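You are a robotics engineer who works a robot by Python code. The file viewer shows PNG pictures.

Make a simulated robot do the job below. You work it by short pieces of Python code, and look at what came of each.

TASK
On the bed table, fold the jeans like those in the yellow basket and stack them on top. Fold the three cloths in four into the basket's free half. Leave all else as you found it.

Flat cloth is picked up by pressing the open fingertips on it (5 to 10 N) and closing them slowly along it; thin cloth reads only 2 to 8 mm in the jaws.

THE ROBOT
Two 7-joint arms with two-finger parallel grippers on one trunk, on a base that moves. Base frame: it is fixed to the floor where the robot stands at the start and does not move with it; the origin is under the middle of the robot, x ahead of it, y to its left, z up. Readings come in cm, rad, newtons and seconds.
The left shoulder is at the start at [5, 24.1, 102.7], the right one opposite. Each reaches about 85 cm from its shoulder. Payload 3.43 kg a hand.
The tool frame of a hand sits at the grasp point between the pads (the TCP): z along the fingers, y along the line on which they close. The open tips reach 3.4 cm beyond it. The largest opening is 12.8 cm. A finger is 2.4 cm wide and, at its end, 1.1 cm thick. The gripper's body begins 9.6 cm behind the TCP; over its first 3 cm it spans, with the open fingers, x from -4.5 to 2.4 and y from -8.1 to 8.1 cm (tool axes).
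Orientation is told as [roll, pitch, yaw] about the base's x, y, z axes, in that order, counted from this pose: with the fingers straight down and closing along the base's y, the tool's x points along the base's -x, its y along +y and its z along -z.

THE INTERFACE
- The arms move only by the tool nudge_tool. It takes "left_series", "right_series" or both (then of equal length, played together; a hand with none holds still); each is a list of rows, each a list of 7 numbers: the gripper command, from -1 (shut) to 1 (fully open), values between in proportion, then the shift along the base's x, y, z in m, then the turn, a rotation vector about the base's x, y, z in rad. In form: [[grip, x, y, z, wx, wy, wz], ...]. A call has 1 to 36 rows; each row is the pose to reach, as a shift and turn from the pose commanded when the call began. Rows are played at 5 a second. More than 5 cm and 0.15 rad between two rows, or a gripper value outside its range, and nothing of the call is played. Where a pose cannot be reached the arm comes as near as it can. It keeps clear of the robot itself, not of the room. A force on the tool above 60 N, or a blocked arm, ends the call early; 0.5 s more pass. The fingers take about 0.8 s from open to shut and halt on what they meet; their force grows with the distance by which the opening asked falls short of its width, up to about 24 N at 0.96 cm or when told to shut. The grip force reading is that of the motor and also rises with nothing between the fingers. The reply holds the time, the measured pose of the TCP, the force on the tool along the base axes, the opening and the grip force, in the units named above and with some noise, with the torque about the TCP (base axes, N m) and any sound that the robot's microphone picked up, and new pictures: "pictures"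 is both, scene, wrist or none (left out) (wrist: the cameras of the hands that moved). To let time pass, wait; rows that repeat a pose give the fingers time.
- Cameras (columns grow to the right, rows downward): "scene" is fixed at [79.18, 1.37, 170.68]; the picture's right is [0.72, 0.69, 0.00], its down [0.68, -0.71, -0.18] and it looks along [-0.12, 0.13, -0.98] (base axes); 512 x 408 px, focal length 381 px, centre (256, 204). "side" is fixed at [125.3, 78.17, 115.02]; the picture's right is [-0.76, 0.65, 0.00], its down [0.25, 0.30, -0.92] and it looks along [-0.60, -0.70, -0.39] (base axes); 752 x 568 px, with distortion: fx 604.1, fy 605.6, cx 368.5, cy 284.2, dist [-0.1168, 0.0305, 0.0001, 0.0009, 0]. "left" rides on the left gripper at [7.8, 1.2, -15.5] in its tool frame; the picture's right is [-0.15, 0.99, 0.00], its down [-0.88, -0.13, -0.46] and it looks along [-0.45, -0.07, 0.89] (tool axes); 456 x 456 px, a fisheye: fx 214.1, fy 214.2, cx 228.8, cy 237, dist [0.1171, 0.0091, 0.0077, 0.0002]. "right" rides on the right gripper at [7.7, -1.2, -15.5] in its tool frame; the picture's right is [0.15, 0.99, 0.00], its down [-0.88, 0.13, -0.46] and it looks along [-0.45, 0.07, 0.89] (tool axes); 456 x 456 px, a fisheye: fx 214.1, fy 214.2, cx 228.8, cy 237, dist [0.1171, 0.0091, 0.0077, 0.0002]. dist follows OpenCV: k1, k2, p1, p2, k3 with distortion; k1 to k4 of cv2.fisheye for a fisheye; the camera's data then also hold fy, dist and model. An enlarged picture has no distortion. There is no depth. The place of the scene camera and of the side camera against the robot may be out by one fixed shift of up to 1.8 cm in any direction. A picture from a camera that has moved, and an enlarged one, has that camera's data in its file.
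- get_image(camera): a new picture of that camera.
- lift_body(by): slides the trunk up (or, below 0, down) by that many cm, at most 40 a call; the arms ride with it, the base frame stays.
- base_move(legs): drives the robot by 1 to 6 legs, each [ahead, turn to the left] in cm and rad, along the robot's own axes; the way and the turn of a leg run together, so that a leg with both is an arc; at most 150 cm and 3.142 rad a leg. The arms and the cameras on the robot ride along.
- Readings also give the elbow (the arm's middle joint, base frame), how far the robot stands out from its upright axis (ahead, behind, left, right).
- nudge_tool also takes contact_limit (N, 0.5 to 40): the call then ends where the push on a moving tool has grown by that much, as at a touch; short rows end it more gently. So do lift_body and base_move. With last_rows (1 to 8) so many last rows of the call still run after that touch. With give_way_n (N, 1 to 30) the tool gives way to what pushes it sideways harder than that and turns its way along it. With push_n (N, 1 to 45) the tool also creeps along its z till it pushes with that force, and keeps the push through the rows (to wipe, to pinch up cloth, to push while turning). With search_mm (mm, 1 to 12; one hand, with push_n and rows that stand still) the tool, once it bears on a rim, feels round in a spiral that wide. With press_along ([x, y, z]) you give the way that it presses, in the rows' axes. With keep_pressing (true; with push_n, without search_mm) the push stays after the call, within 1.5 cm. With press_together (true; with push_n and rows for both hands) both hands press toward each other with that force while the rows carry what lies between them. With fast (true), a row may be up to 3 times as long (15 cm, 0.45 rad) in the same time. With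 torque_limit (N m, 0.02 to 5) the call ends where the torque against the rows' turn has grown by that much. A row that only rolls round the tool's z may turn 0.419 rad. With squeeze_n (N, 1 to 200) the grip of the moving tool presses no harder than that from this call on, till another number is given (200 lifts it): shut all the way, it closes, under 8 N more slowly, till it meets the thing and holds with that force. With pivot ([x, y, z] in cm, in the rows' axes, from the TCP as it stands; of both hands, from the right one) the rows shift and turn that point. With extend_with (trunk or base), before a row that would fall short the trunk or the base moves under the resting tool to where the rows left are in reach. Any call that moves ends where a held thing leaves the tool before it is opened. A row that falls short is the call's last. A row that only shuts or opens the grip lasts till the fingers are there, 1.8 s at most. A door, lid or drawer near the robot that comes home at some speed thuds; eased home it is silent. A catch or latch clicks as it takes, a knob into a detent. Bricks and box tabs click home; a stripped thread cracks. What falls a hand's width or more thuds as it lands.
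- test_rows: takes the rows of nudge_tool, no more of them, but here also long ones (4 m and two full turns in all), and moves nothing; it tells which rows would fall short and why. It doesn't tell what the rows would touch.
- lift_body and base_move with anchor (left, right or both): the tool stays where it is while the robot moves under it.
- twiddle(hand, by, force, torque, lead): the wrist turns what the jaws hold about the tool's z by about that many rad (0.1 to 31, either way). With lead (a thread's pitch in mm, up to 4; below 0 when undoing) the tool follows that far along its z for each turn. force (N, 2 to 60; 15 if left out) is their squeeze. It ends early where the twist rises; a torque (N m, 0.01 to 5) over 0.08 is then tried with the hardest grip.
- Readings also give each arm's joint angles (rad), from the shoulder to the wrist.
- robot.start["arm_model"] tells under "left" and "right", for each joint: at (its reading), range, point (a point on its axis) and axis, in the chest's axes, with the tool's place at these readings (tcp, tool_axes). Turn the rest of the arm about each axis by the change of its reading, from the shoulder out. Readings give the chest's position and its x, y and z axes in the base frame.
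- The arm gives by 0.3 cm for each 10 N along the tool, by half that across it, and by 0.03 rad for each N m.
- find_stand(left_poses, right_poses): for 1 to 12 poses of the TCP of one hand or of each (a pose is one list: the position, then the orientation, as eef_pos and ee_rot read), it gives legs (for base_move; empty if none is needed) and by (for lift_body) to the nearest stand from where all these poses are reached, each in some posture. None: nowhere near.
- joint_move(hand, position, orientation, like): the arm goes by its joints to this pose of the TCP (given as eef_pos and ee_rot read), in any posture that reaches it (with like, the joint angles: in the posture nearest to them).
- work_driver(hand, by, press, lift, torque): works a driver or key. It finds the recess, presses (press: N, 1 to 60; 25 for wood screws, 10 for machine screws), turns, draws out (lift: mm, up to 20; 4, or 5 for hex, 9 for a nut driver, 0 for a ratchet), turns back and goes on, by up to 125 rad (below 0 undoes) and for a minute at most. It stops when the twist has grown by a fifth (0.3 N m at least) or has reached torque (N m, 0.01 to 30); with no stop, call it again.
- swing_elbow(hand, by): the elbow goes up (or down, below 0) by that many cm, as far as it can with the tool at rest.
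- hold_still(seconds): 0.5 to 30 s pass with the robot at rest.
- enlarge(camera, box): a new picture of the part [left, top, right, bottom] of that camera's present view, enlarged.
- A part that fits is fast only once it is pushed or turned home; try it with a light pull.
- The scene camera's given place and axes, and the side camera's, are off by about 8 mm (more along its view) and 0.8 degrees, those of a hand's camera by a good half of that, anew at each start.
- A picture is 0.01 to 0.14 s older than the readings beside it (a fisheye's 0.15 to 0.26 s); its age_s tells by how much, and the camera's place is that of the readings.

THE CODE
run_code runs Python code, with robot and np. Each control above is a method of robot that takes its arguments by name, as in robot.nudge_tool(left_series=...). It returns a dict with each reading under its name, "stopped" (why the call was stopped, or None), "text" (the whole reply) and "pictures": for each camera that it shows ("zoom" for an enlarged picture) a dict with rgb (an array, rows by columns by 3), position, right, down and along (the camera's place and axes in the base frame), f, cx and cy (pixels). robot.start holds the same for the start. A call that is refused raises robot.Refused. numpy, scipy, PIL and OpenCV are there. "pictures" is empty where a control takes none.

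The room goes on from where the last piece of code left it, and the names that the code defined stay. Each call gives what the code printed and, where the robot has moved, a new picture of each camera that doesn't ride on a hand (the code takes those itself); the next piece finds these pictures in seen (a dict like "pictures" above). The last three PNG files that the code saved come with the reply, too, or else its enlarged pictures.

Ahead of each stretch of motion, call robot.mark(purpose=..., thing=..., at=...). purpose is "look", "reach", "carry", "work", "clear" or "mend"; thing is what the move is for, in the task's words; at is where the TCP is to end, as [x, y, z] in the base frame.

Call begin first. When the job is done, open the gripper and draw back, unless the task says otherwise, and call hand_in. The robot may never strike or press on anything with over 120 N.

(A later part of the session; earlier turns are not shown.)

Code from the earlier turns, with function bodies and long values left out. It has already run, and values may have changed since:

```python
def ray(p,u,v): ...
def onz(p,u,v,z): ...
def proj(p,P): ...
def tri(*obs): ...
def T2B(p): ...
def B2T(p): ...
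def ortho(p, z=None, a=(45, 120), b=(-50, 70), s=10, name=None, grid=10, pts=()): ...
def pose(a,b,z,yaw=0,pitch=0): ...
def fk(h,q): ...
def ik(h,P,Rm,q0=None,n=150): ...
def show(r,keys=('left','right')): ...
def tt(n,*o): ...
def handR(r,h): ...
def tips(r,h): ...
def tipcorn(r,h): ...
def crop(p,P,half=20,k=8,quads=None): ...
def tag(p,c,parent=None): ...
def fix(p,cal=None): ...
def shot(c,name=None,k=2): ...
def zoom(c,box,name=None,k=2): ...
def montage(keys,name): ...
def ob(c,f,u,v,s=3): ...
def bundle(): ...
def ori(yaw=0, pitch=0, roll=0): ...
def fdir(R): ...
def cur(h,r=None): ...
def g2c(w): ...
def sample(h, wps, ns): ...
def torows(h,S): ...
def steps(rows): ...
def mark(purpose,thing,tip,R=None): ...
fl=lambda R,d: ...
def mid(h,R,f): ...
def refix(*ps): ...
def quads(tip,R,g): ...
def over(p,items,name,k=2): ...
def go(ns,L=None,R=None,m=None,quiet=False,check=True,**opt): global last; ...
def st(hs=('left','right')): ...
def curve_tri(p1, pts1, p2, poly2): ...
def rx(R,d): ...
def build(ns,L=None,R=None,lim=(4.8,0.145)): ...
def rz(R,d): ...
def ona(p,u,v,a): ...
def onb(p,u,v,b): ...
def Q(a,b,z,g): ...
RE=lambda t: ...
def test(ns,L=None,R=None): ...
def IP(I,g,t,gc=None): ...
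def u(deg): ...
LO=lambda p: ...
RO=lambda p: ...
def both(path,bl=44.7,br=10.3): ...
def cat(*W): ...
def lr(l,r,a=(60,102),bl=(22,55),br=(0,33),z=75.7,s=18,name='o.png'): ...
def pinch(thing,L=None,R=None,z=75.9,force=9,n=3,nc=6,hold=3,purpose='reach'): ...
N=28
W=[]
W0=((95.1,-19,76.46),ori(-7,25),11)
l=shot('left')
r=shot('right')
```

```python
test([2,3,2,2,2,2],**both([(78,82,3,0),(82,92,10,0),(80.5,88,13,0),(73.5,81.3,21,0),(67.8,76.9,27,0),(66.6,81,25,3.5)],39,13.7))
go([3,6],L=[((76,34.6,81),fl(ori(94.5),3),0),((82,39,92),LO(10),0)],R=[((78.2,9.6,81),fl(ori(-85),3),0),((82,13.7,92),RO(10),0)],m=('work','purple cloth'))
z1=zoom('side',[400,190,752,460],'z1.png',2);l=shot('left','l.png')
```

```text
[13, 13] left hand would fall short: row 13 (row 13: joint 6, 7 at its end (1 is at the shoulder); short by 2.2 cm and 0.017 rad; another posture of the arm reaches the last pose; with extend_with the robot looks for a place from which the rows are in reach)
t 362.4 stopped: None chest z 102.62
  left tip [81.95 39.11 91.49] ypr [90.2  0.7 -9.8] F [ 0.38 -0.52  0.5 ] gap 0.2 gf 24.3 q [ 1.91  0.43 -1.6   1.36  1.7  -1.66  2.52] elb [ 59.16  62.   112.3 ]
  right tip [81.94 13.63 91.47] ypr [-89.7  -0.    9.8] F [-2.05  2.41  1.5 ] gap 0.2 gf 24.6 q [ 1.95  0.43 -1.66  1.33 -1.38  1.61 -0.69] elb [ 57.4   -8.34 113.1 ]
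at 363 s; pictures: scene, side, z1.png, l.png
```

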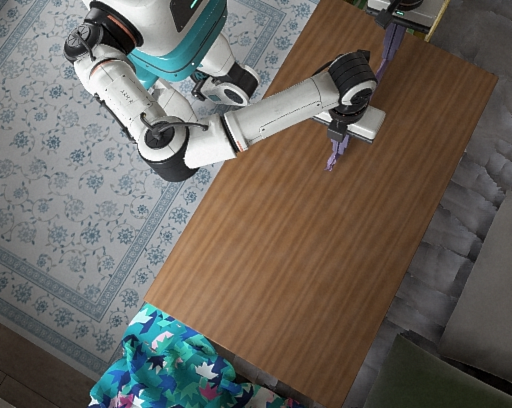

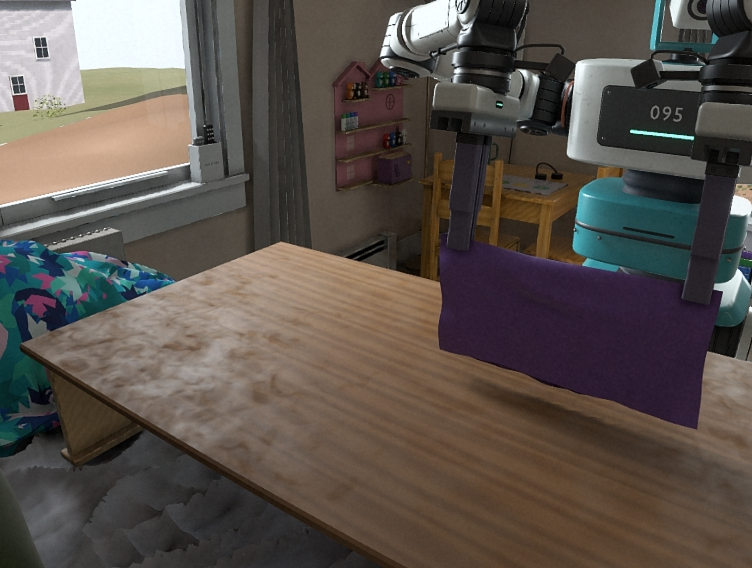

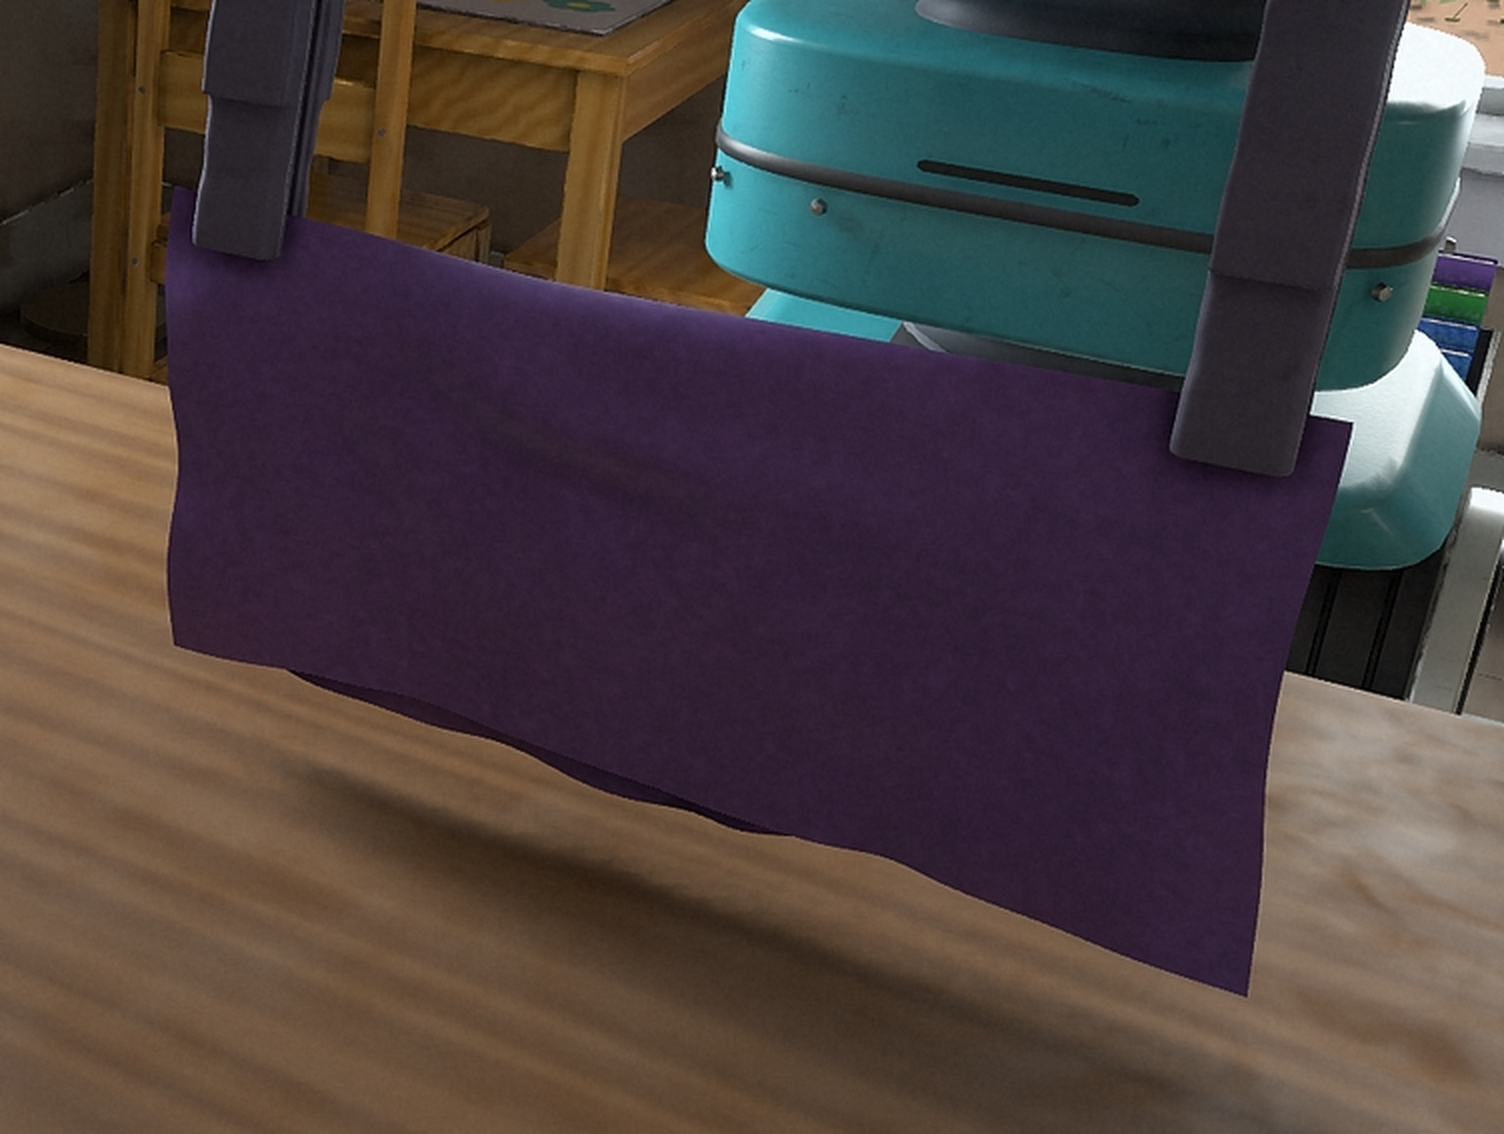

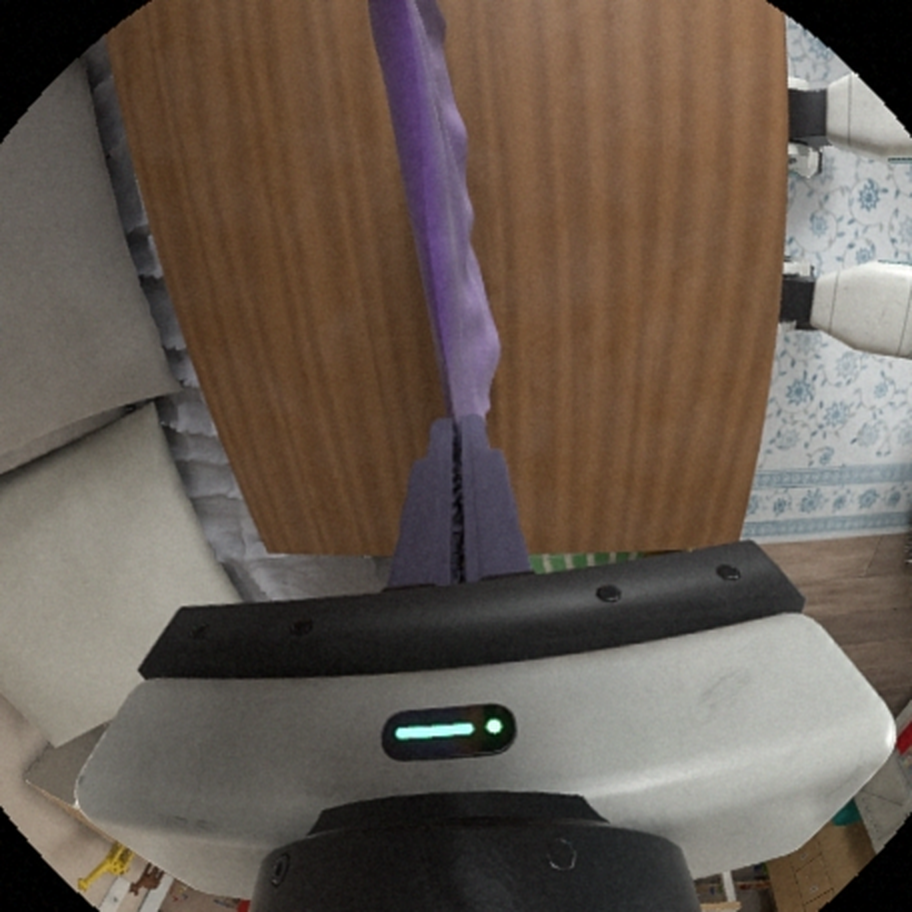

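```python
def laypath(bl,a1=69.3,p=24):
    br=bl-25.3
    A=both([(81,88,13,0)],(39+bl)/2,(13.7+br)/2); B=both([(74.8,81.3,19,0),(a1,76.9,p,0)],bl,br); C=both([(a1+1.05,77.45,p,2.6),(a1-.5,81,p-6,3.5)],bl,br)
    return cat(A,B),C
for bl in (39,41,43):
    A,C=laypath(bl); test([3,4,4,3,3],**cat(A,C))
```

```text
[17, 17] every row is in reach
[17, 17] every row is in reach
[17, 17] every row is in reach
at 364 s; pictures: scene, side
```

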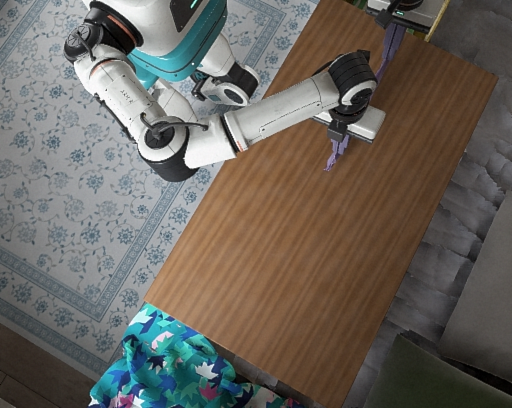

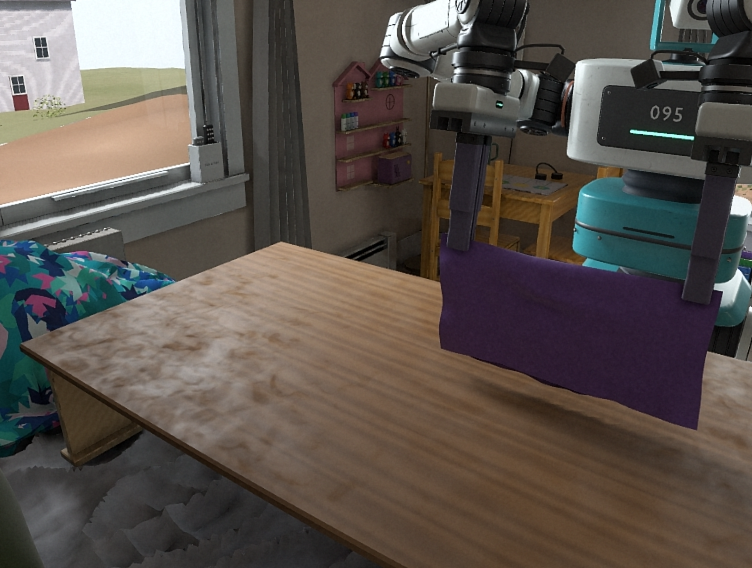

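```python
A,C=laypath(39.5,a1=68.8)
go([3,4,4],**A,m=('work','purple cloth'),quiet=True)
go([3,3],**C,m=('clear','purple cloth'))
z1=zoom('side',[400,270,752,480],'z1.png',2);l=shot('left');r=shot('right');lr(l,r,a=(56,90),bl=(15,48),br=(5,38),z=76)
```

```text
t 368.7 stopped: None chest z 102.64
  left tip [68.25 39.51 81.06] ypr [ 90.1   0.2 -18.4] F [ 0.5  -0.45 -1.  ] gap 3.54 gf 0.0 q [ 1.28  0.61 -1.11  2.21  1.2  -1.92  3.01] elb [57.38 67.34 95.9 ]
  right tip [68.26 14.24 80.94] ypr [-89.8  -0.2  18.2] F [-0.93  1.18 -1.5 ] gap 3.54 gf 0.0 q [ 1.91  0.68 -1.79  2.19 -1.68  1.38 -0.07] elb [ 54.23 -15.15 110.7 ]
at 369 s; pictures: scene, side, z1.png, o.png
```

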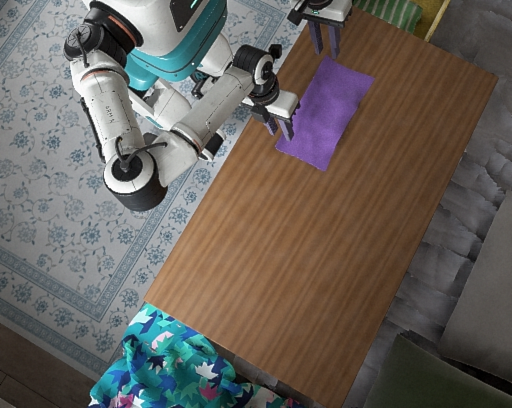

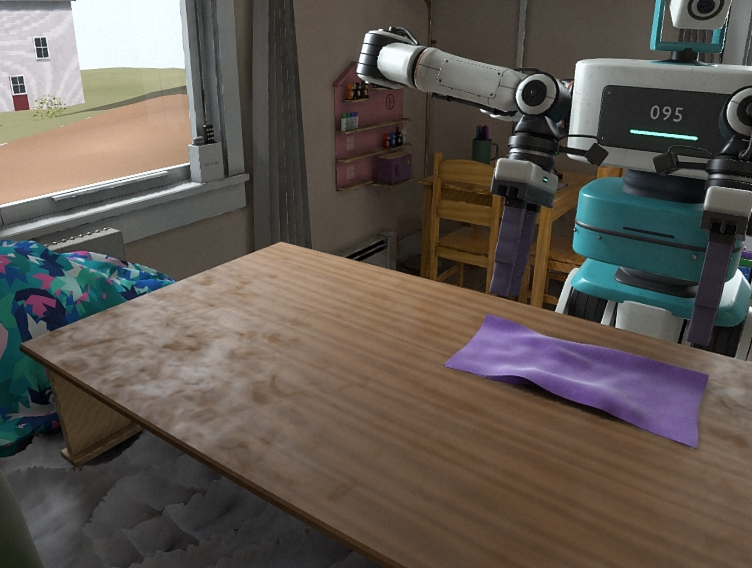

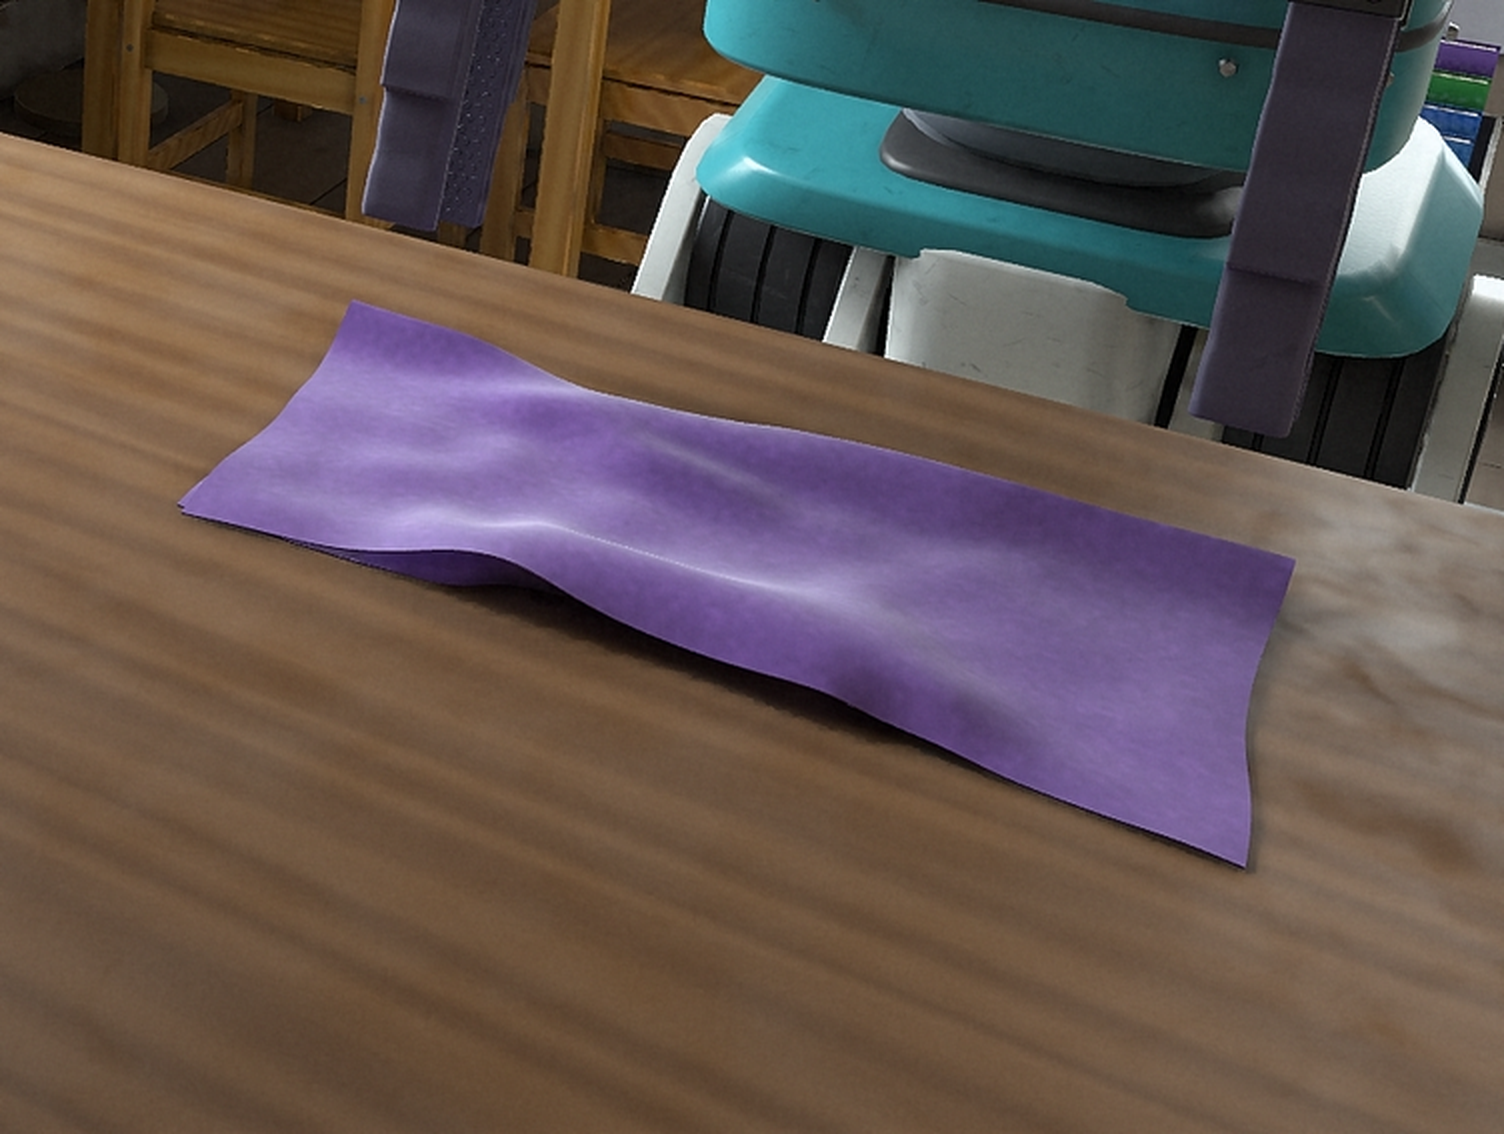

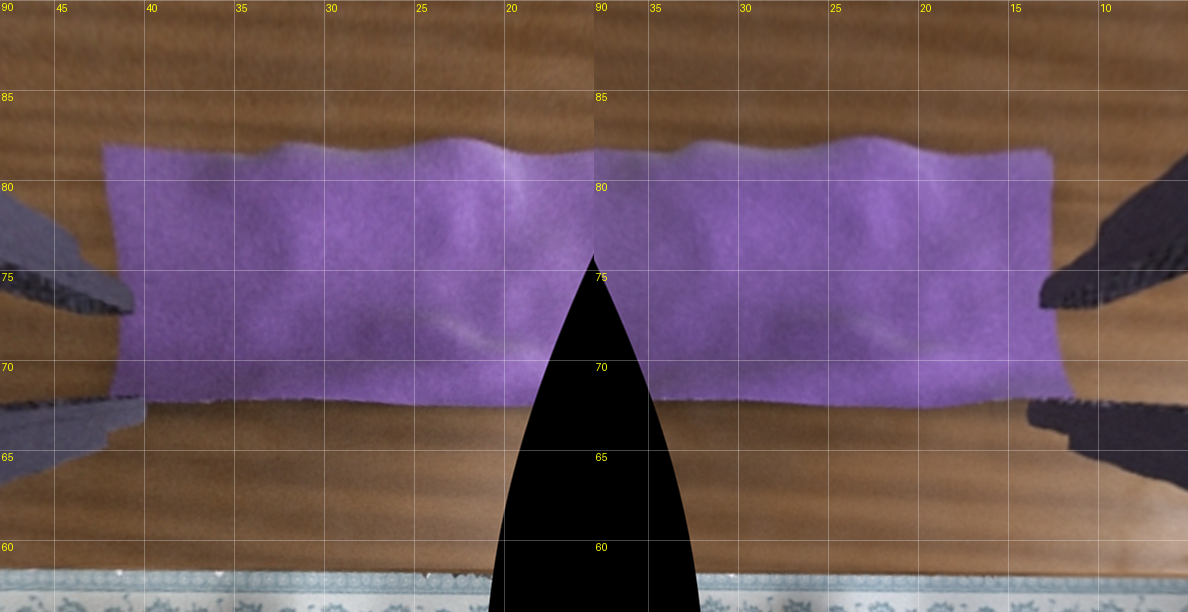

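```python
go([6,6],L=[((71.5,34,82.5),mid('left',ori(0),.5),5),((74.7,26.9,79.5),ori(0),5)],R=[((66,3,86),RO(12),5),((60,-6,90),RO(8),6)],m=('reach','purple cloth'),quiet=True)
pinch('purple cloth',L=(74.7,26.9,ori(0),5.0),z=75.95,n=2,nc=7)
z1=zoom('side',[400,270,752,480],'z1.png',2);l=shot('left','l.png')
```

```text
t 380.6 stopped: None chest z 102.71
  left tip [74.72 26.85 75.74] ypr [0.  0.2 0.1] F [ 2.08 -0.35  8.1 ] gap 0.61 gf 4.6 q [ 1.44  0.16 -1.38  1.37  1.41 -1.71  1.21] elb [62.28 53.92 99.  ]
at 381 s; pictures: scene, side, z1.png, l.png
```

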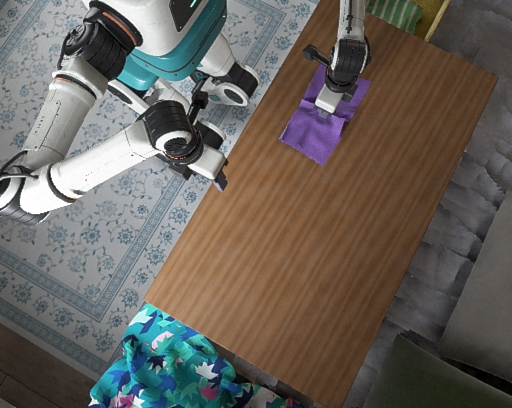

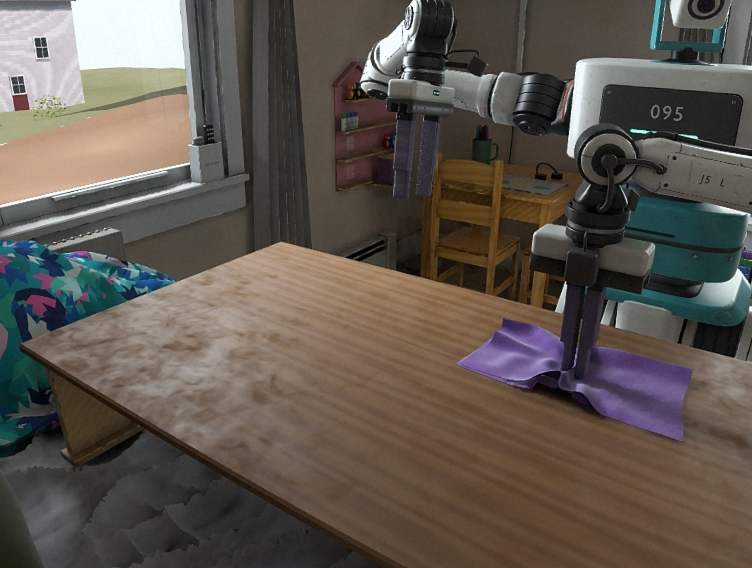

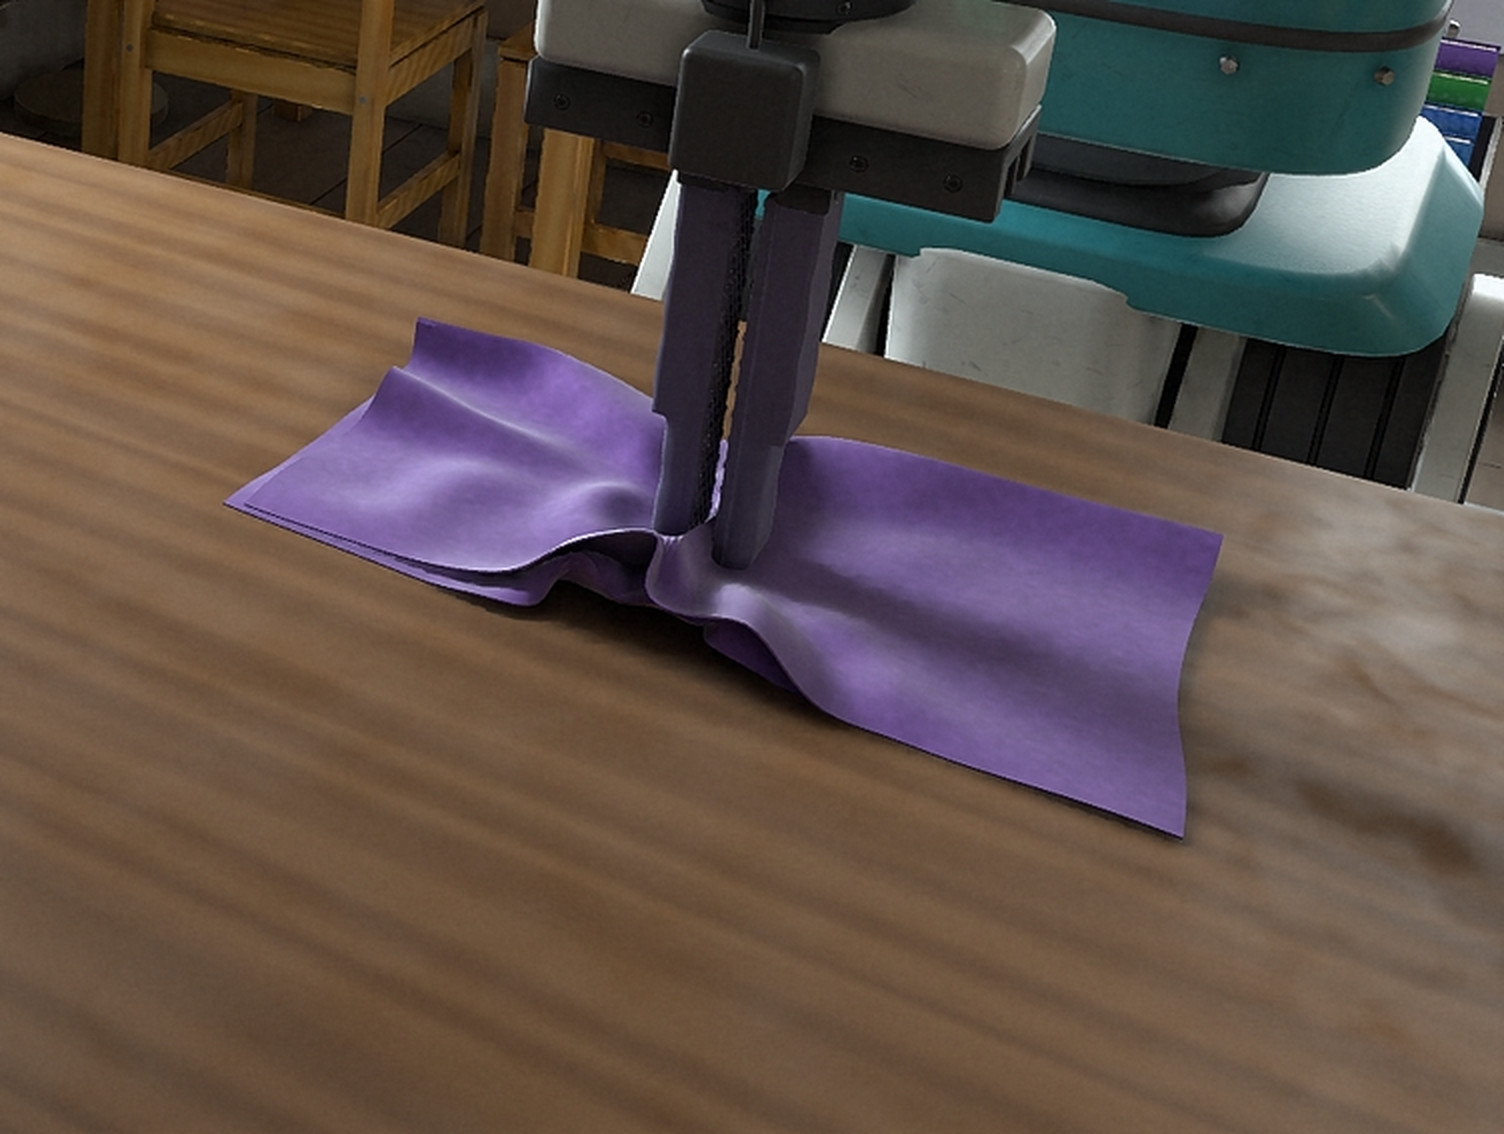

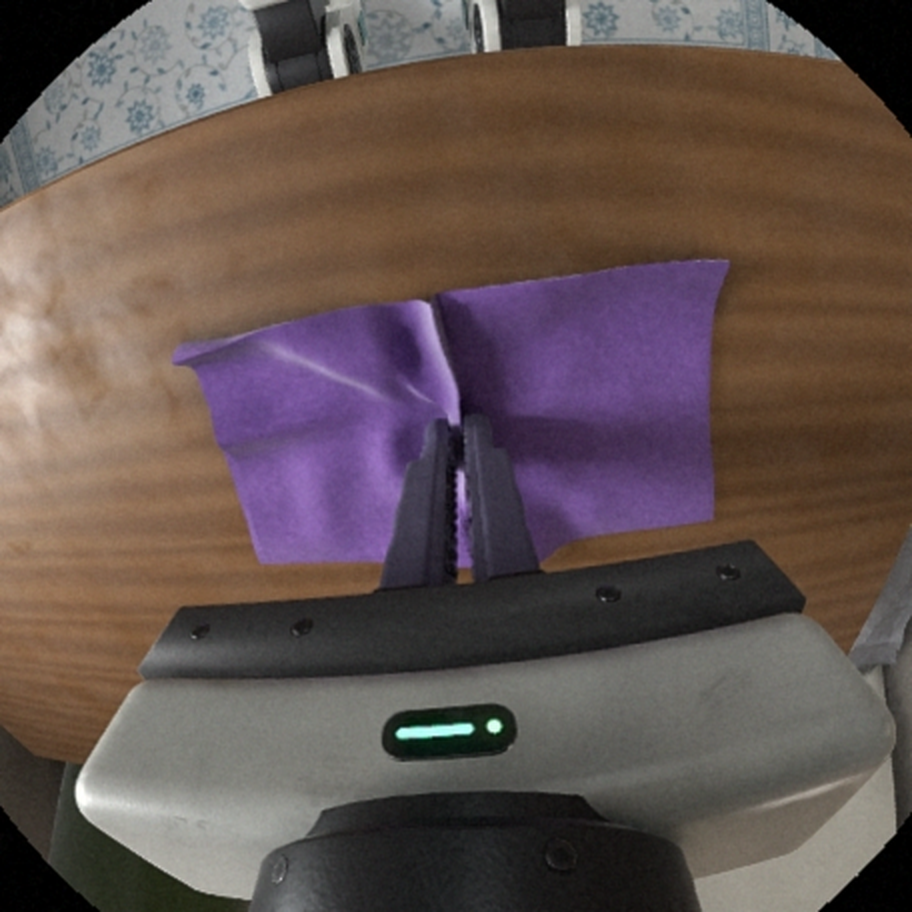

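```python
go([3,4],L=[((74.7,26.9,80),ori(0),0),((74.7,27.6,92),ori(-3),0)],m=('work','purple cloth'))
z1=zoom('side',[500,200,720,420],'z1.png',2);l=shot('left','l.png'); z2=zoom('scene',[280,40,400,140],'z2.png',1.5)
```

```text
t 382.5 stopped: None chest z 102.65
  left tip [74.65 27.62 91.51] ypr [-2.7  0.1 -0.1] F [-0.49 -0.28  1.2 ] gap 0.52 gf 2.6 q [ 1.84  0.15 -1.44  1.26  1.77 -1.81  1.12] elb [ 61.38  53.64 111.  ]
at 384 s; pictures: scene, side, z1.png, l.png, z2.png
```

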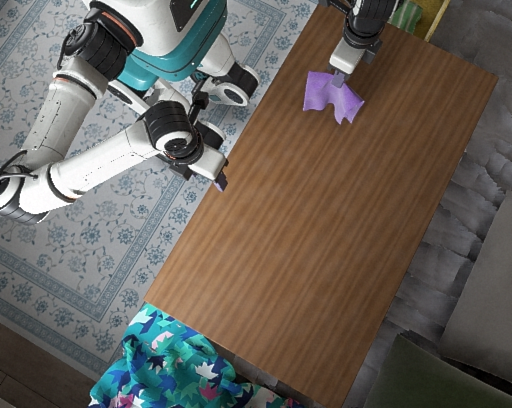

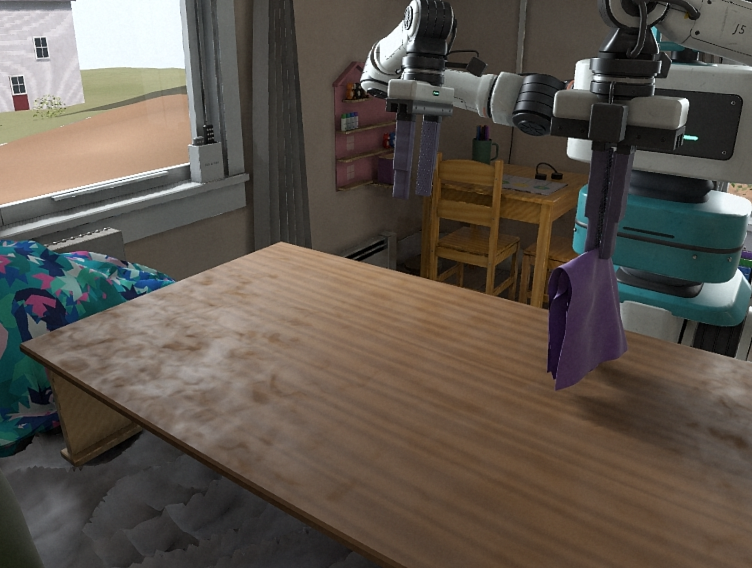

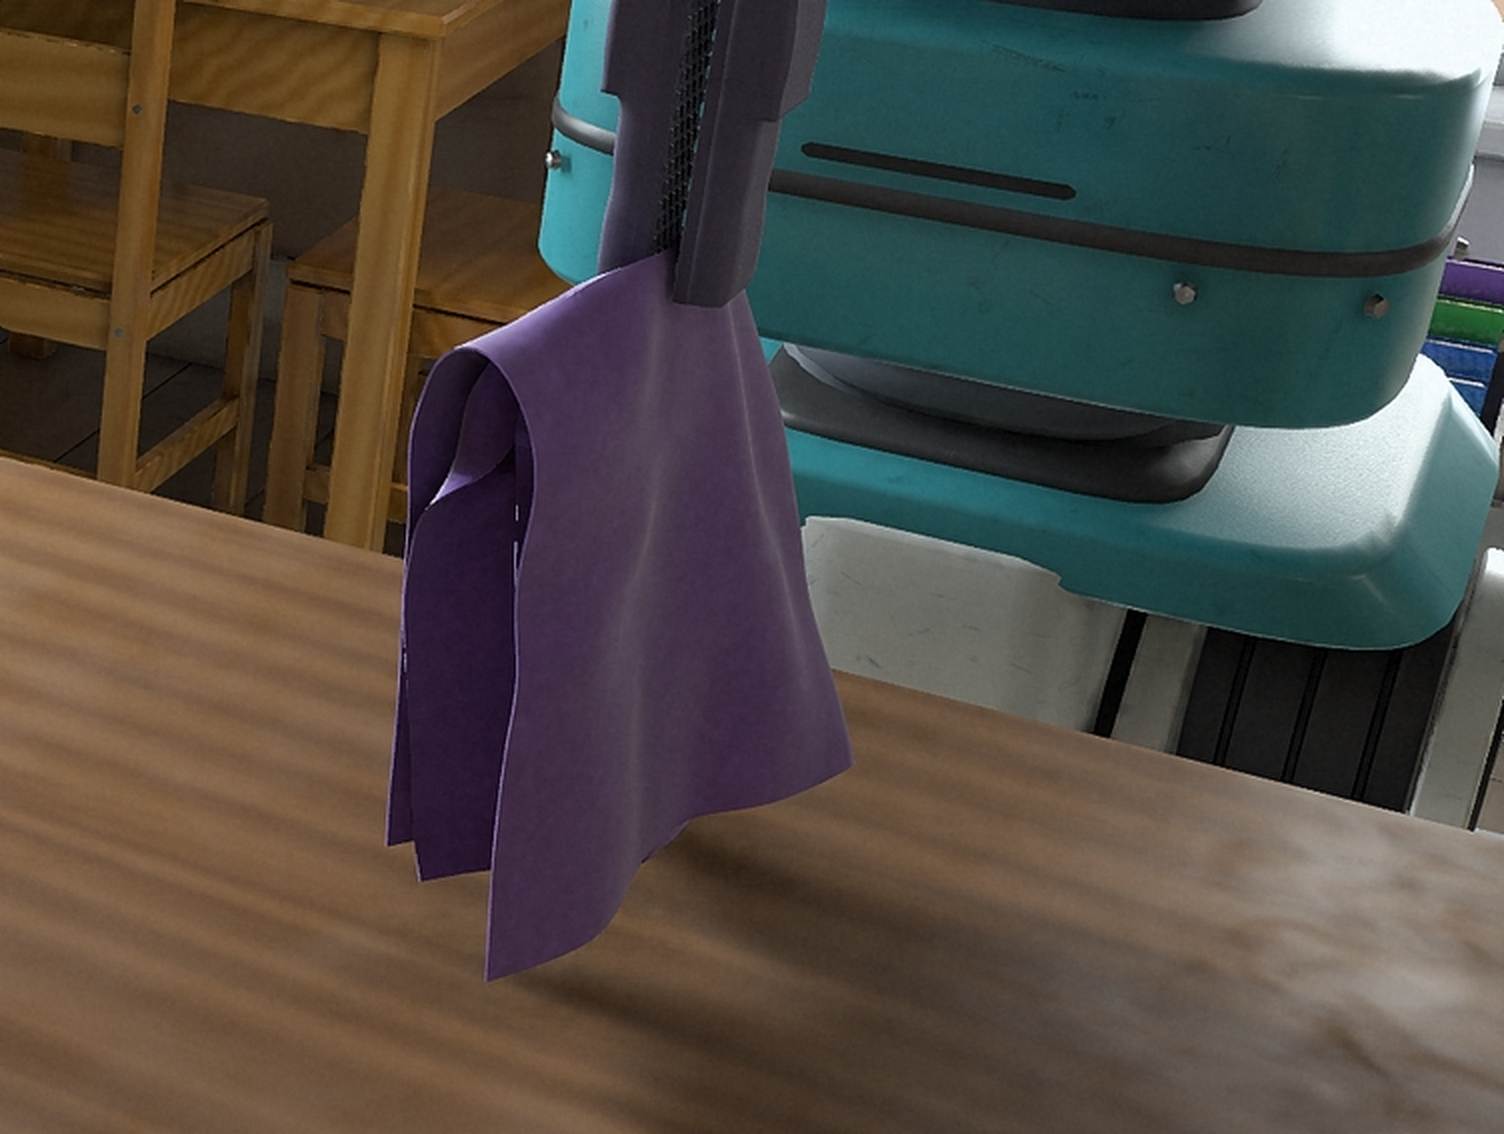

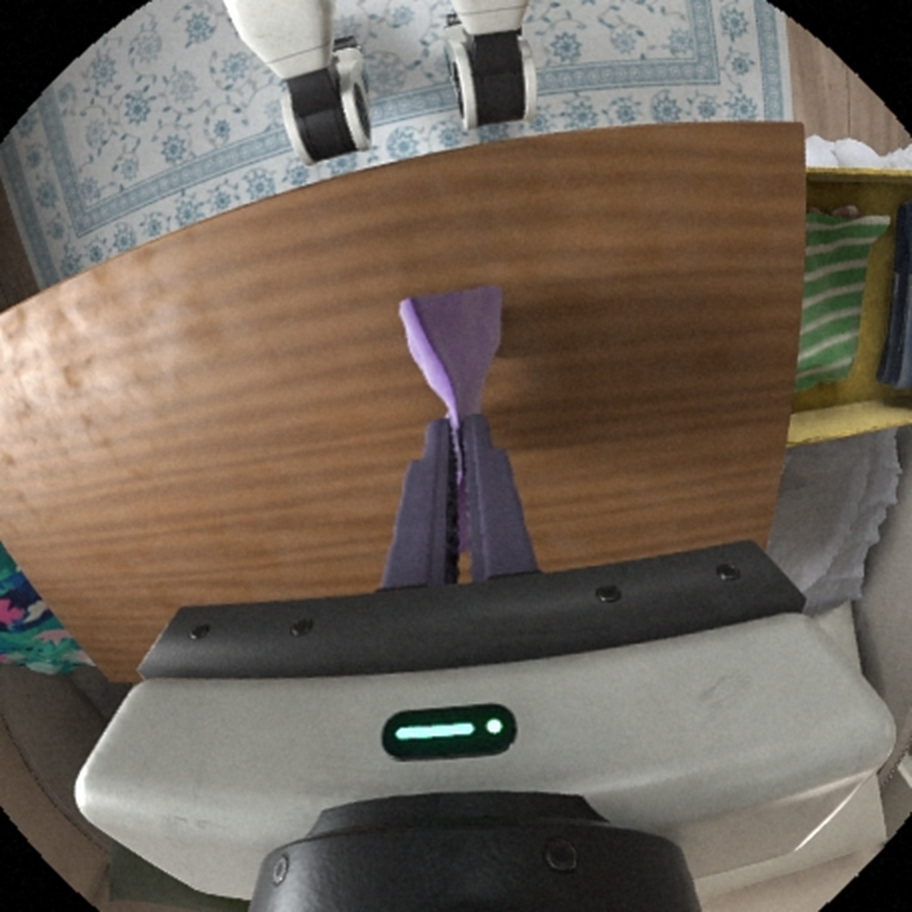

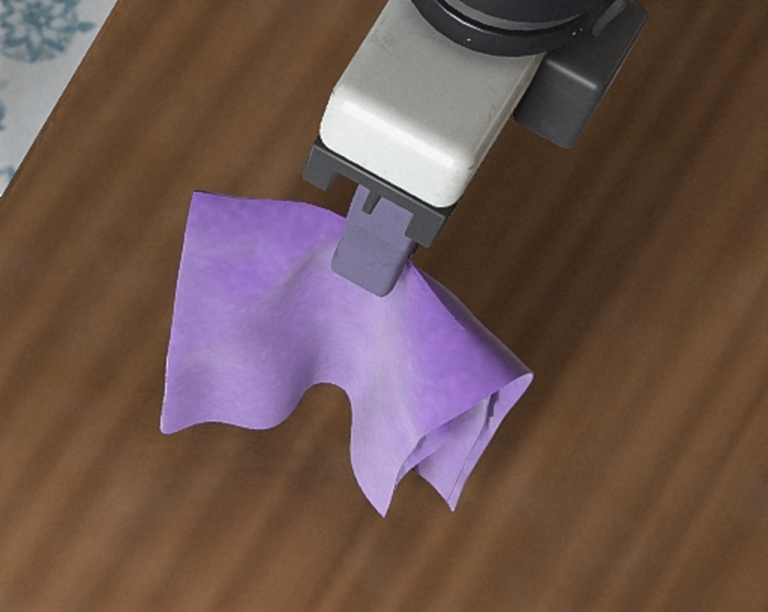

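```python
LN=lambda p: fl(ori(-90),p)
PW=[((79.5,48.5,93),ori(-46),0),((85,71.5,92),LN(7),0),((86.5,72.9,84),LN(10),0)]
PL=[((83.5,72.9,78.5),LN(12),0),((77,72.9,71.8),LN(16),0),((71,72.9,66.9),LN(20),0)]
test([4,4,2,2,2,2,2,3],L=PW+PL+[((70.5,72.9,72),LN(16),3),((68,74,90),LN(5),4)])
go([8,8,4],L=PW,m=('carry','purple cloth'))
l=shot('left','l.png'); z2=zoom('scene',[350,0,470,70],'z2.png',1.5)
```

```text
[21] every row is in reach
t 389.5 stopped: None chest z 102.59
  left tip [86.54 72.88 83.96] ypr [-90.3  -0.4  10.1] F [ 0.17 -0.15  0.8 ] gap 0.29 gf 24.4 q [ 1.73  0.92 -1.57  1.02  1.56 -1.55 -1.45] elb [ 52.17  74.54 105.8 ]
at 390 s; pictures: scene, side, l.png, z2.png
```

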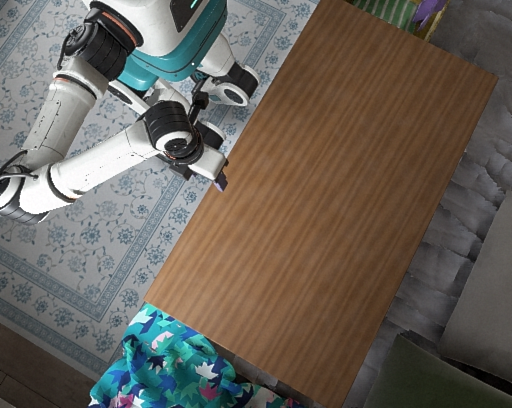

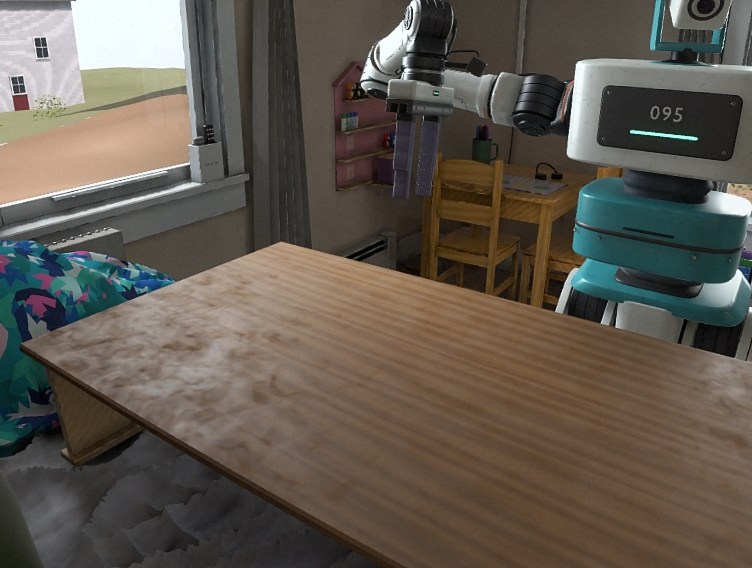

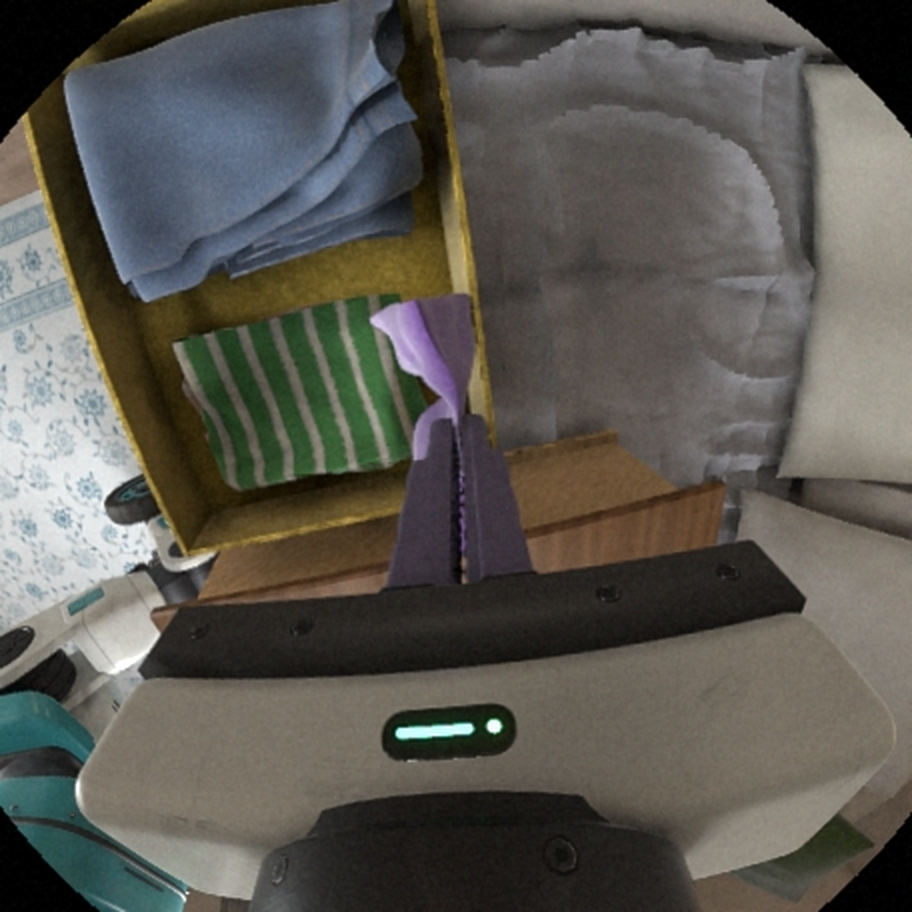

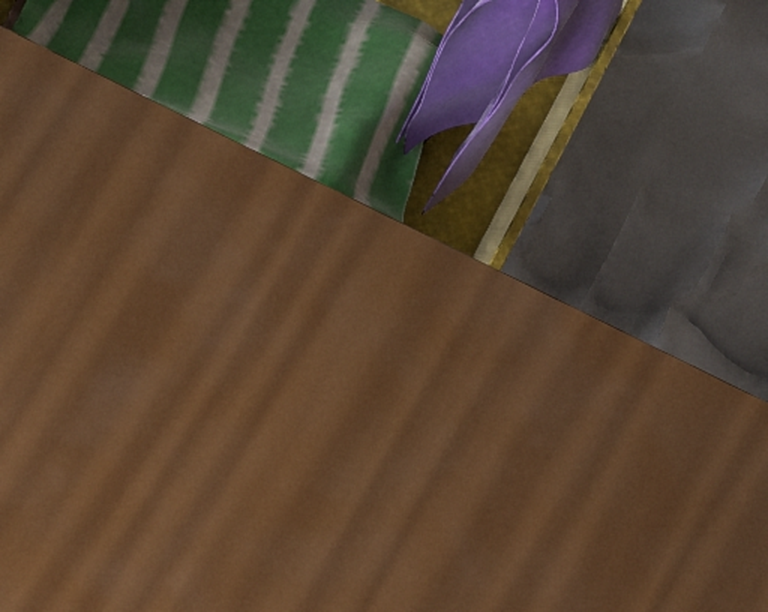

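```python
go([2,3,4,4],L=[((86.8,72.9,79.6),LN(11),0),((81,72.9,76.8),LN(13),0),((75.5,72.9,71.8),LN(17),0),((70.8,72.9,67),LN(21),0)],m=('carry','purple cloth'))
l=shot('left','l.png'); zl=zoom('left',[170,110,370,310],'zl.png',2); z2=zoom('scene',[330,0,460,70],'z2.png',2)
```

```text
t 393.7 stopped: None chest z 102.59
  left tip [70.83 72.89 66.97] ypr [-89.8   0.5  20.6] F [0.28 1.06 2.1 ] gap 0.29 gf 24.1 q [ 1.32  1.56 -1.66  1.92  1.28 -0.93 -1.08] elb [ 34.39  82.41 101.8 ]
at 394 s; pictures: scene, side, l.png, zl.png, z2.png
```

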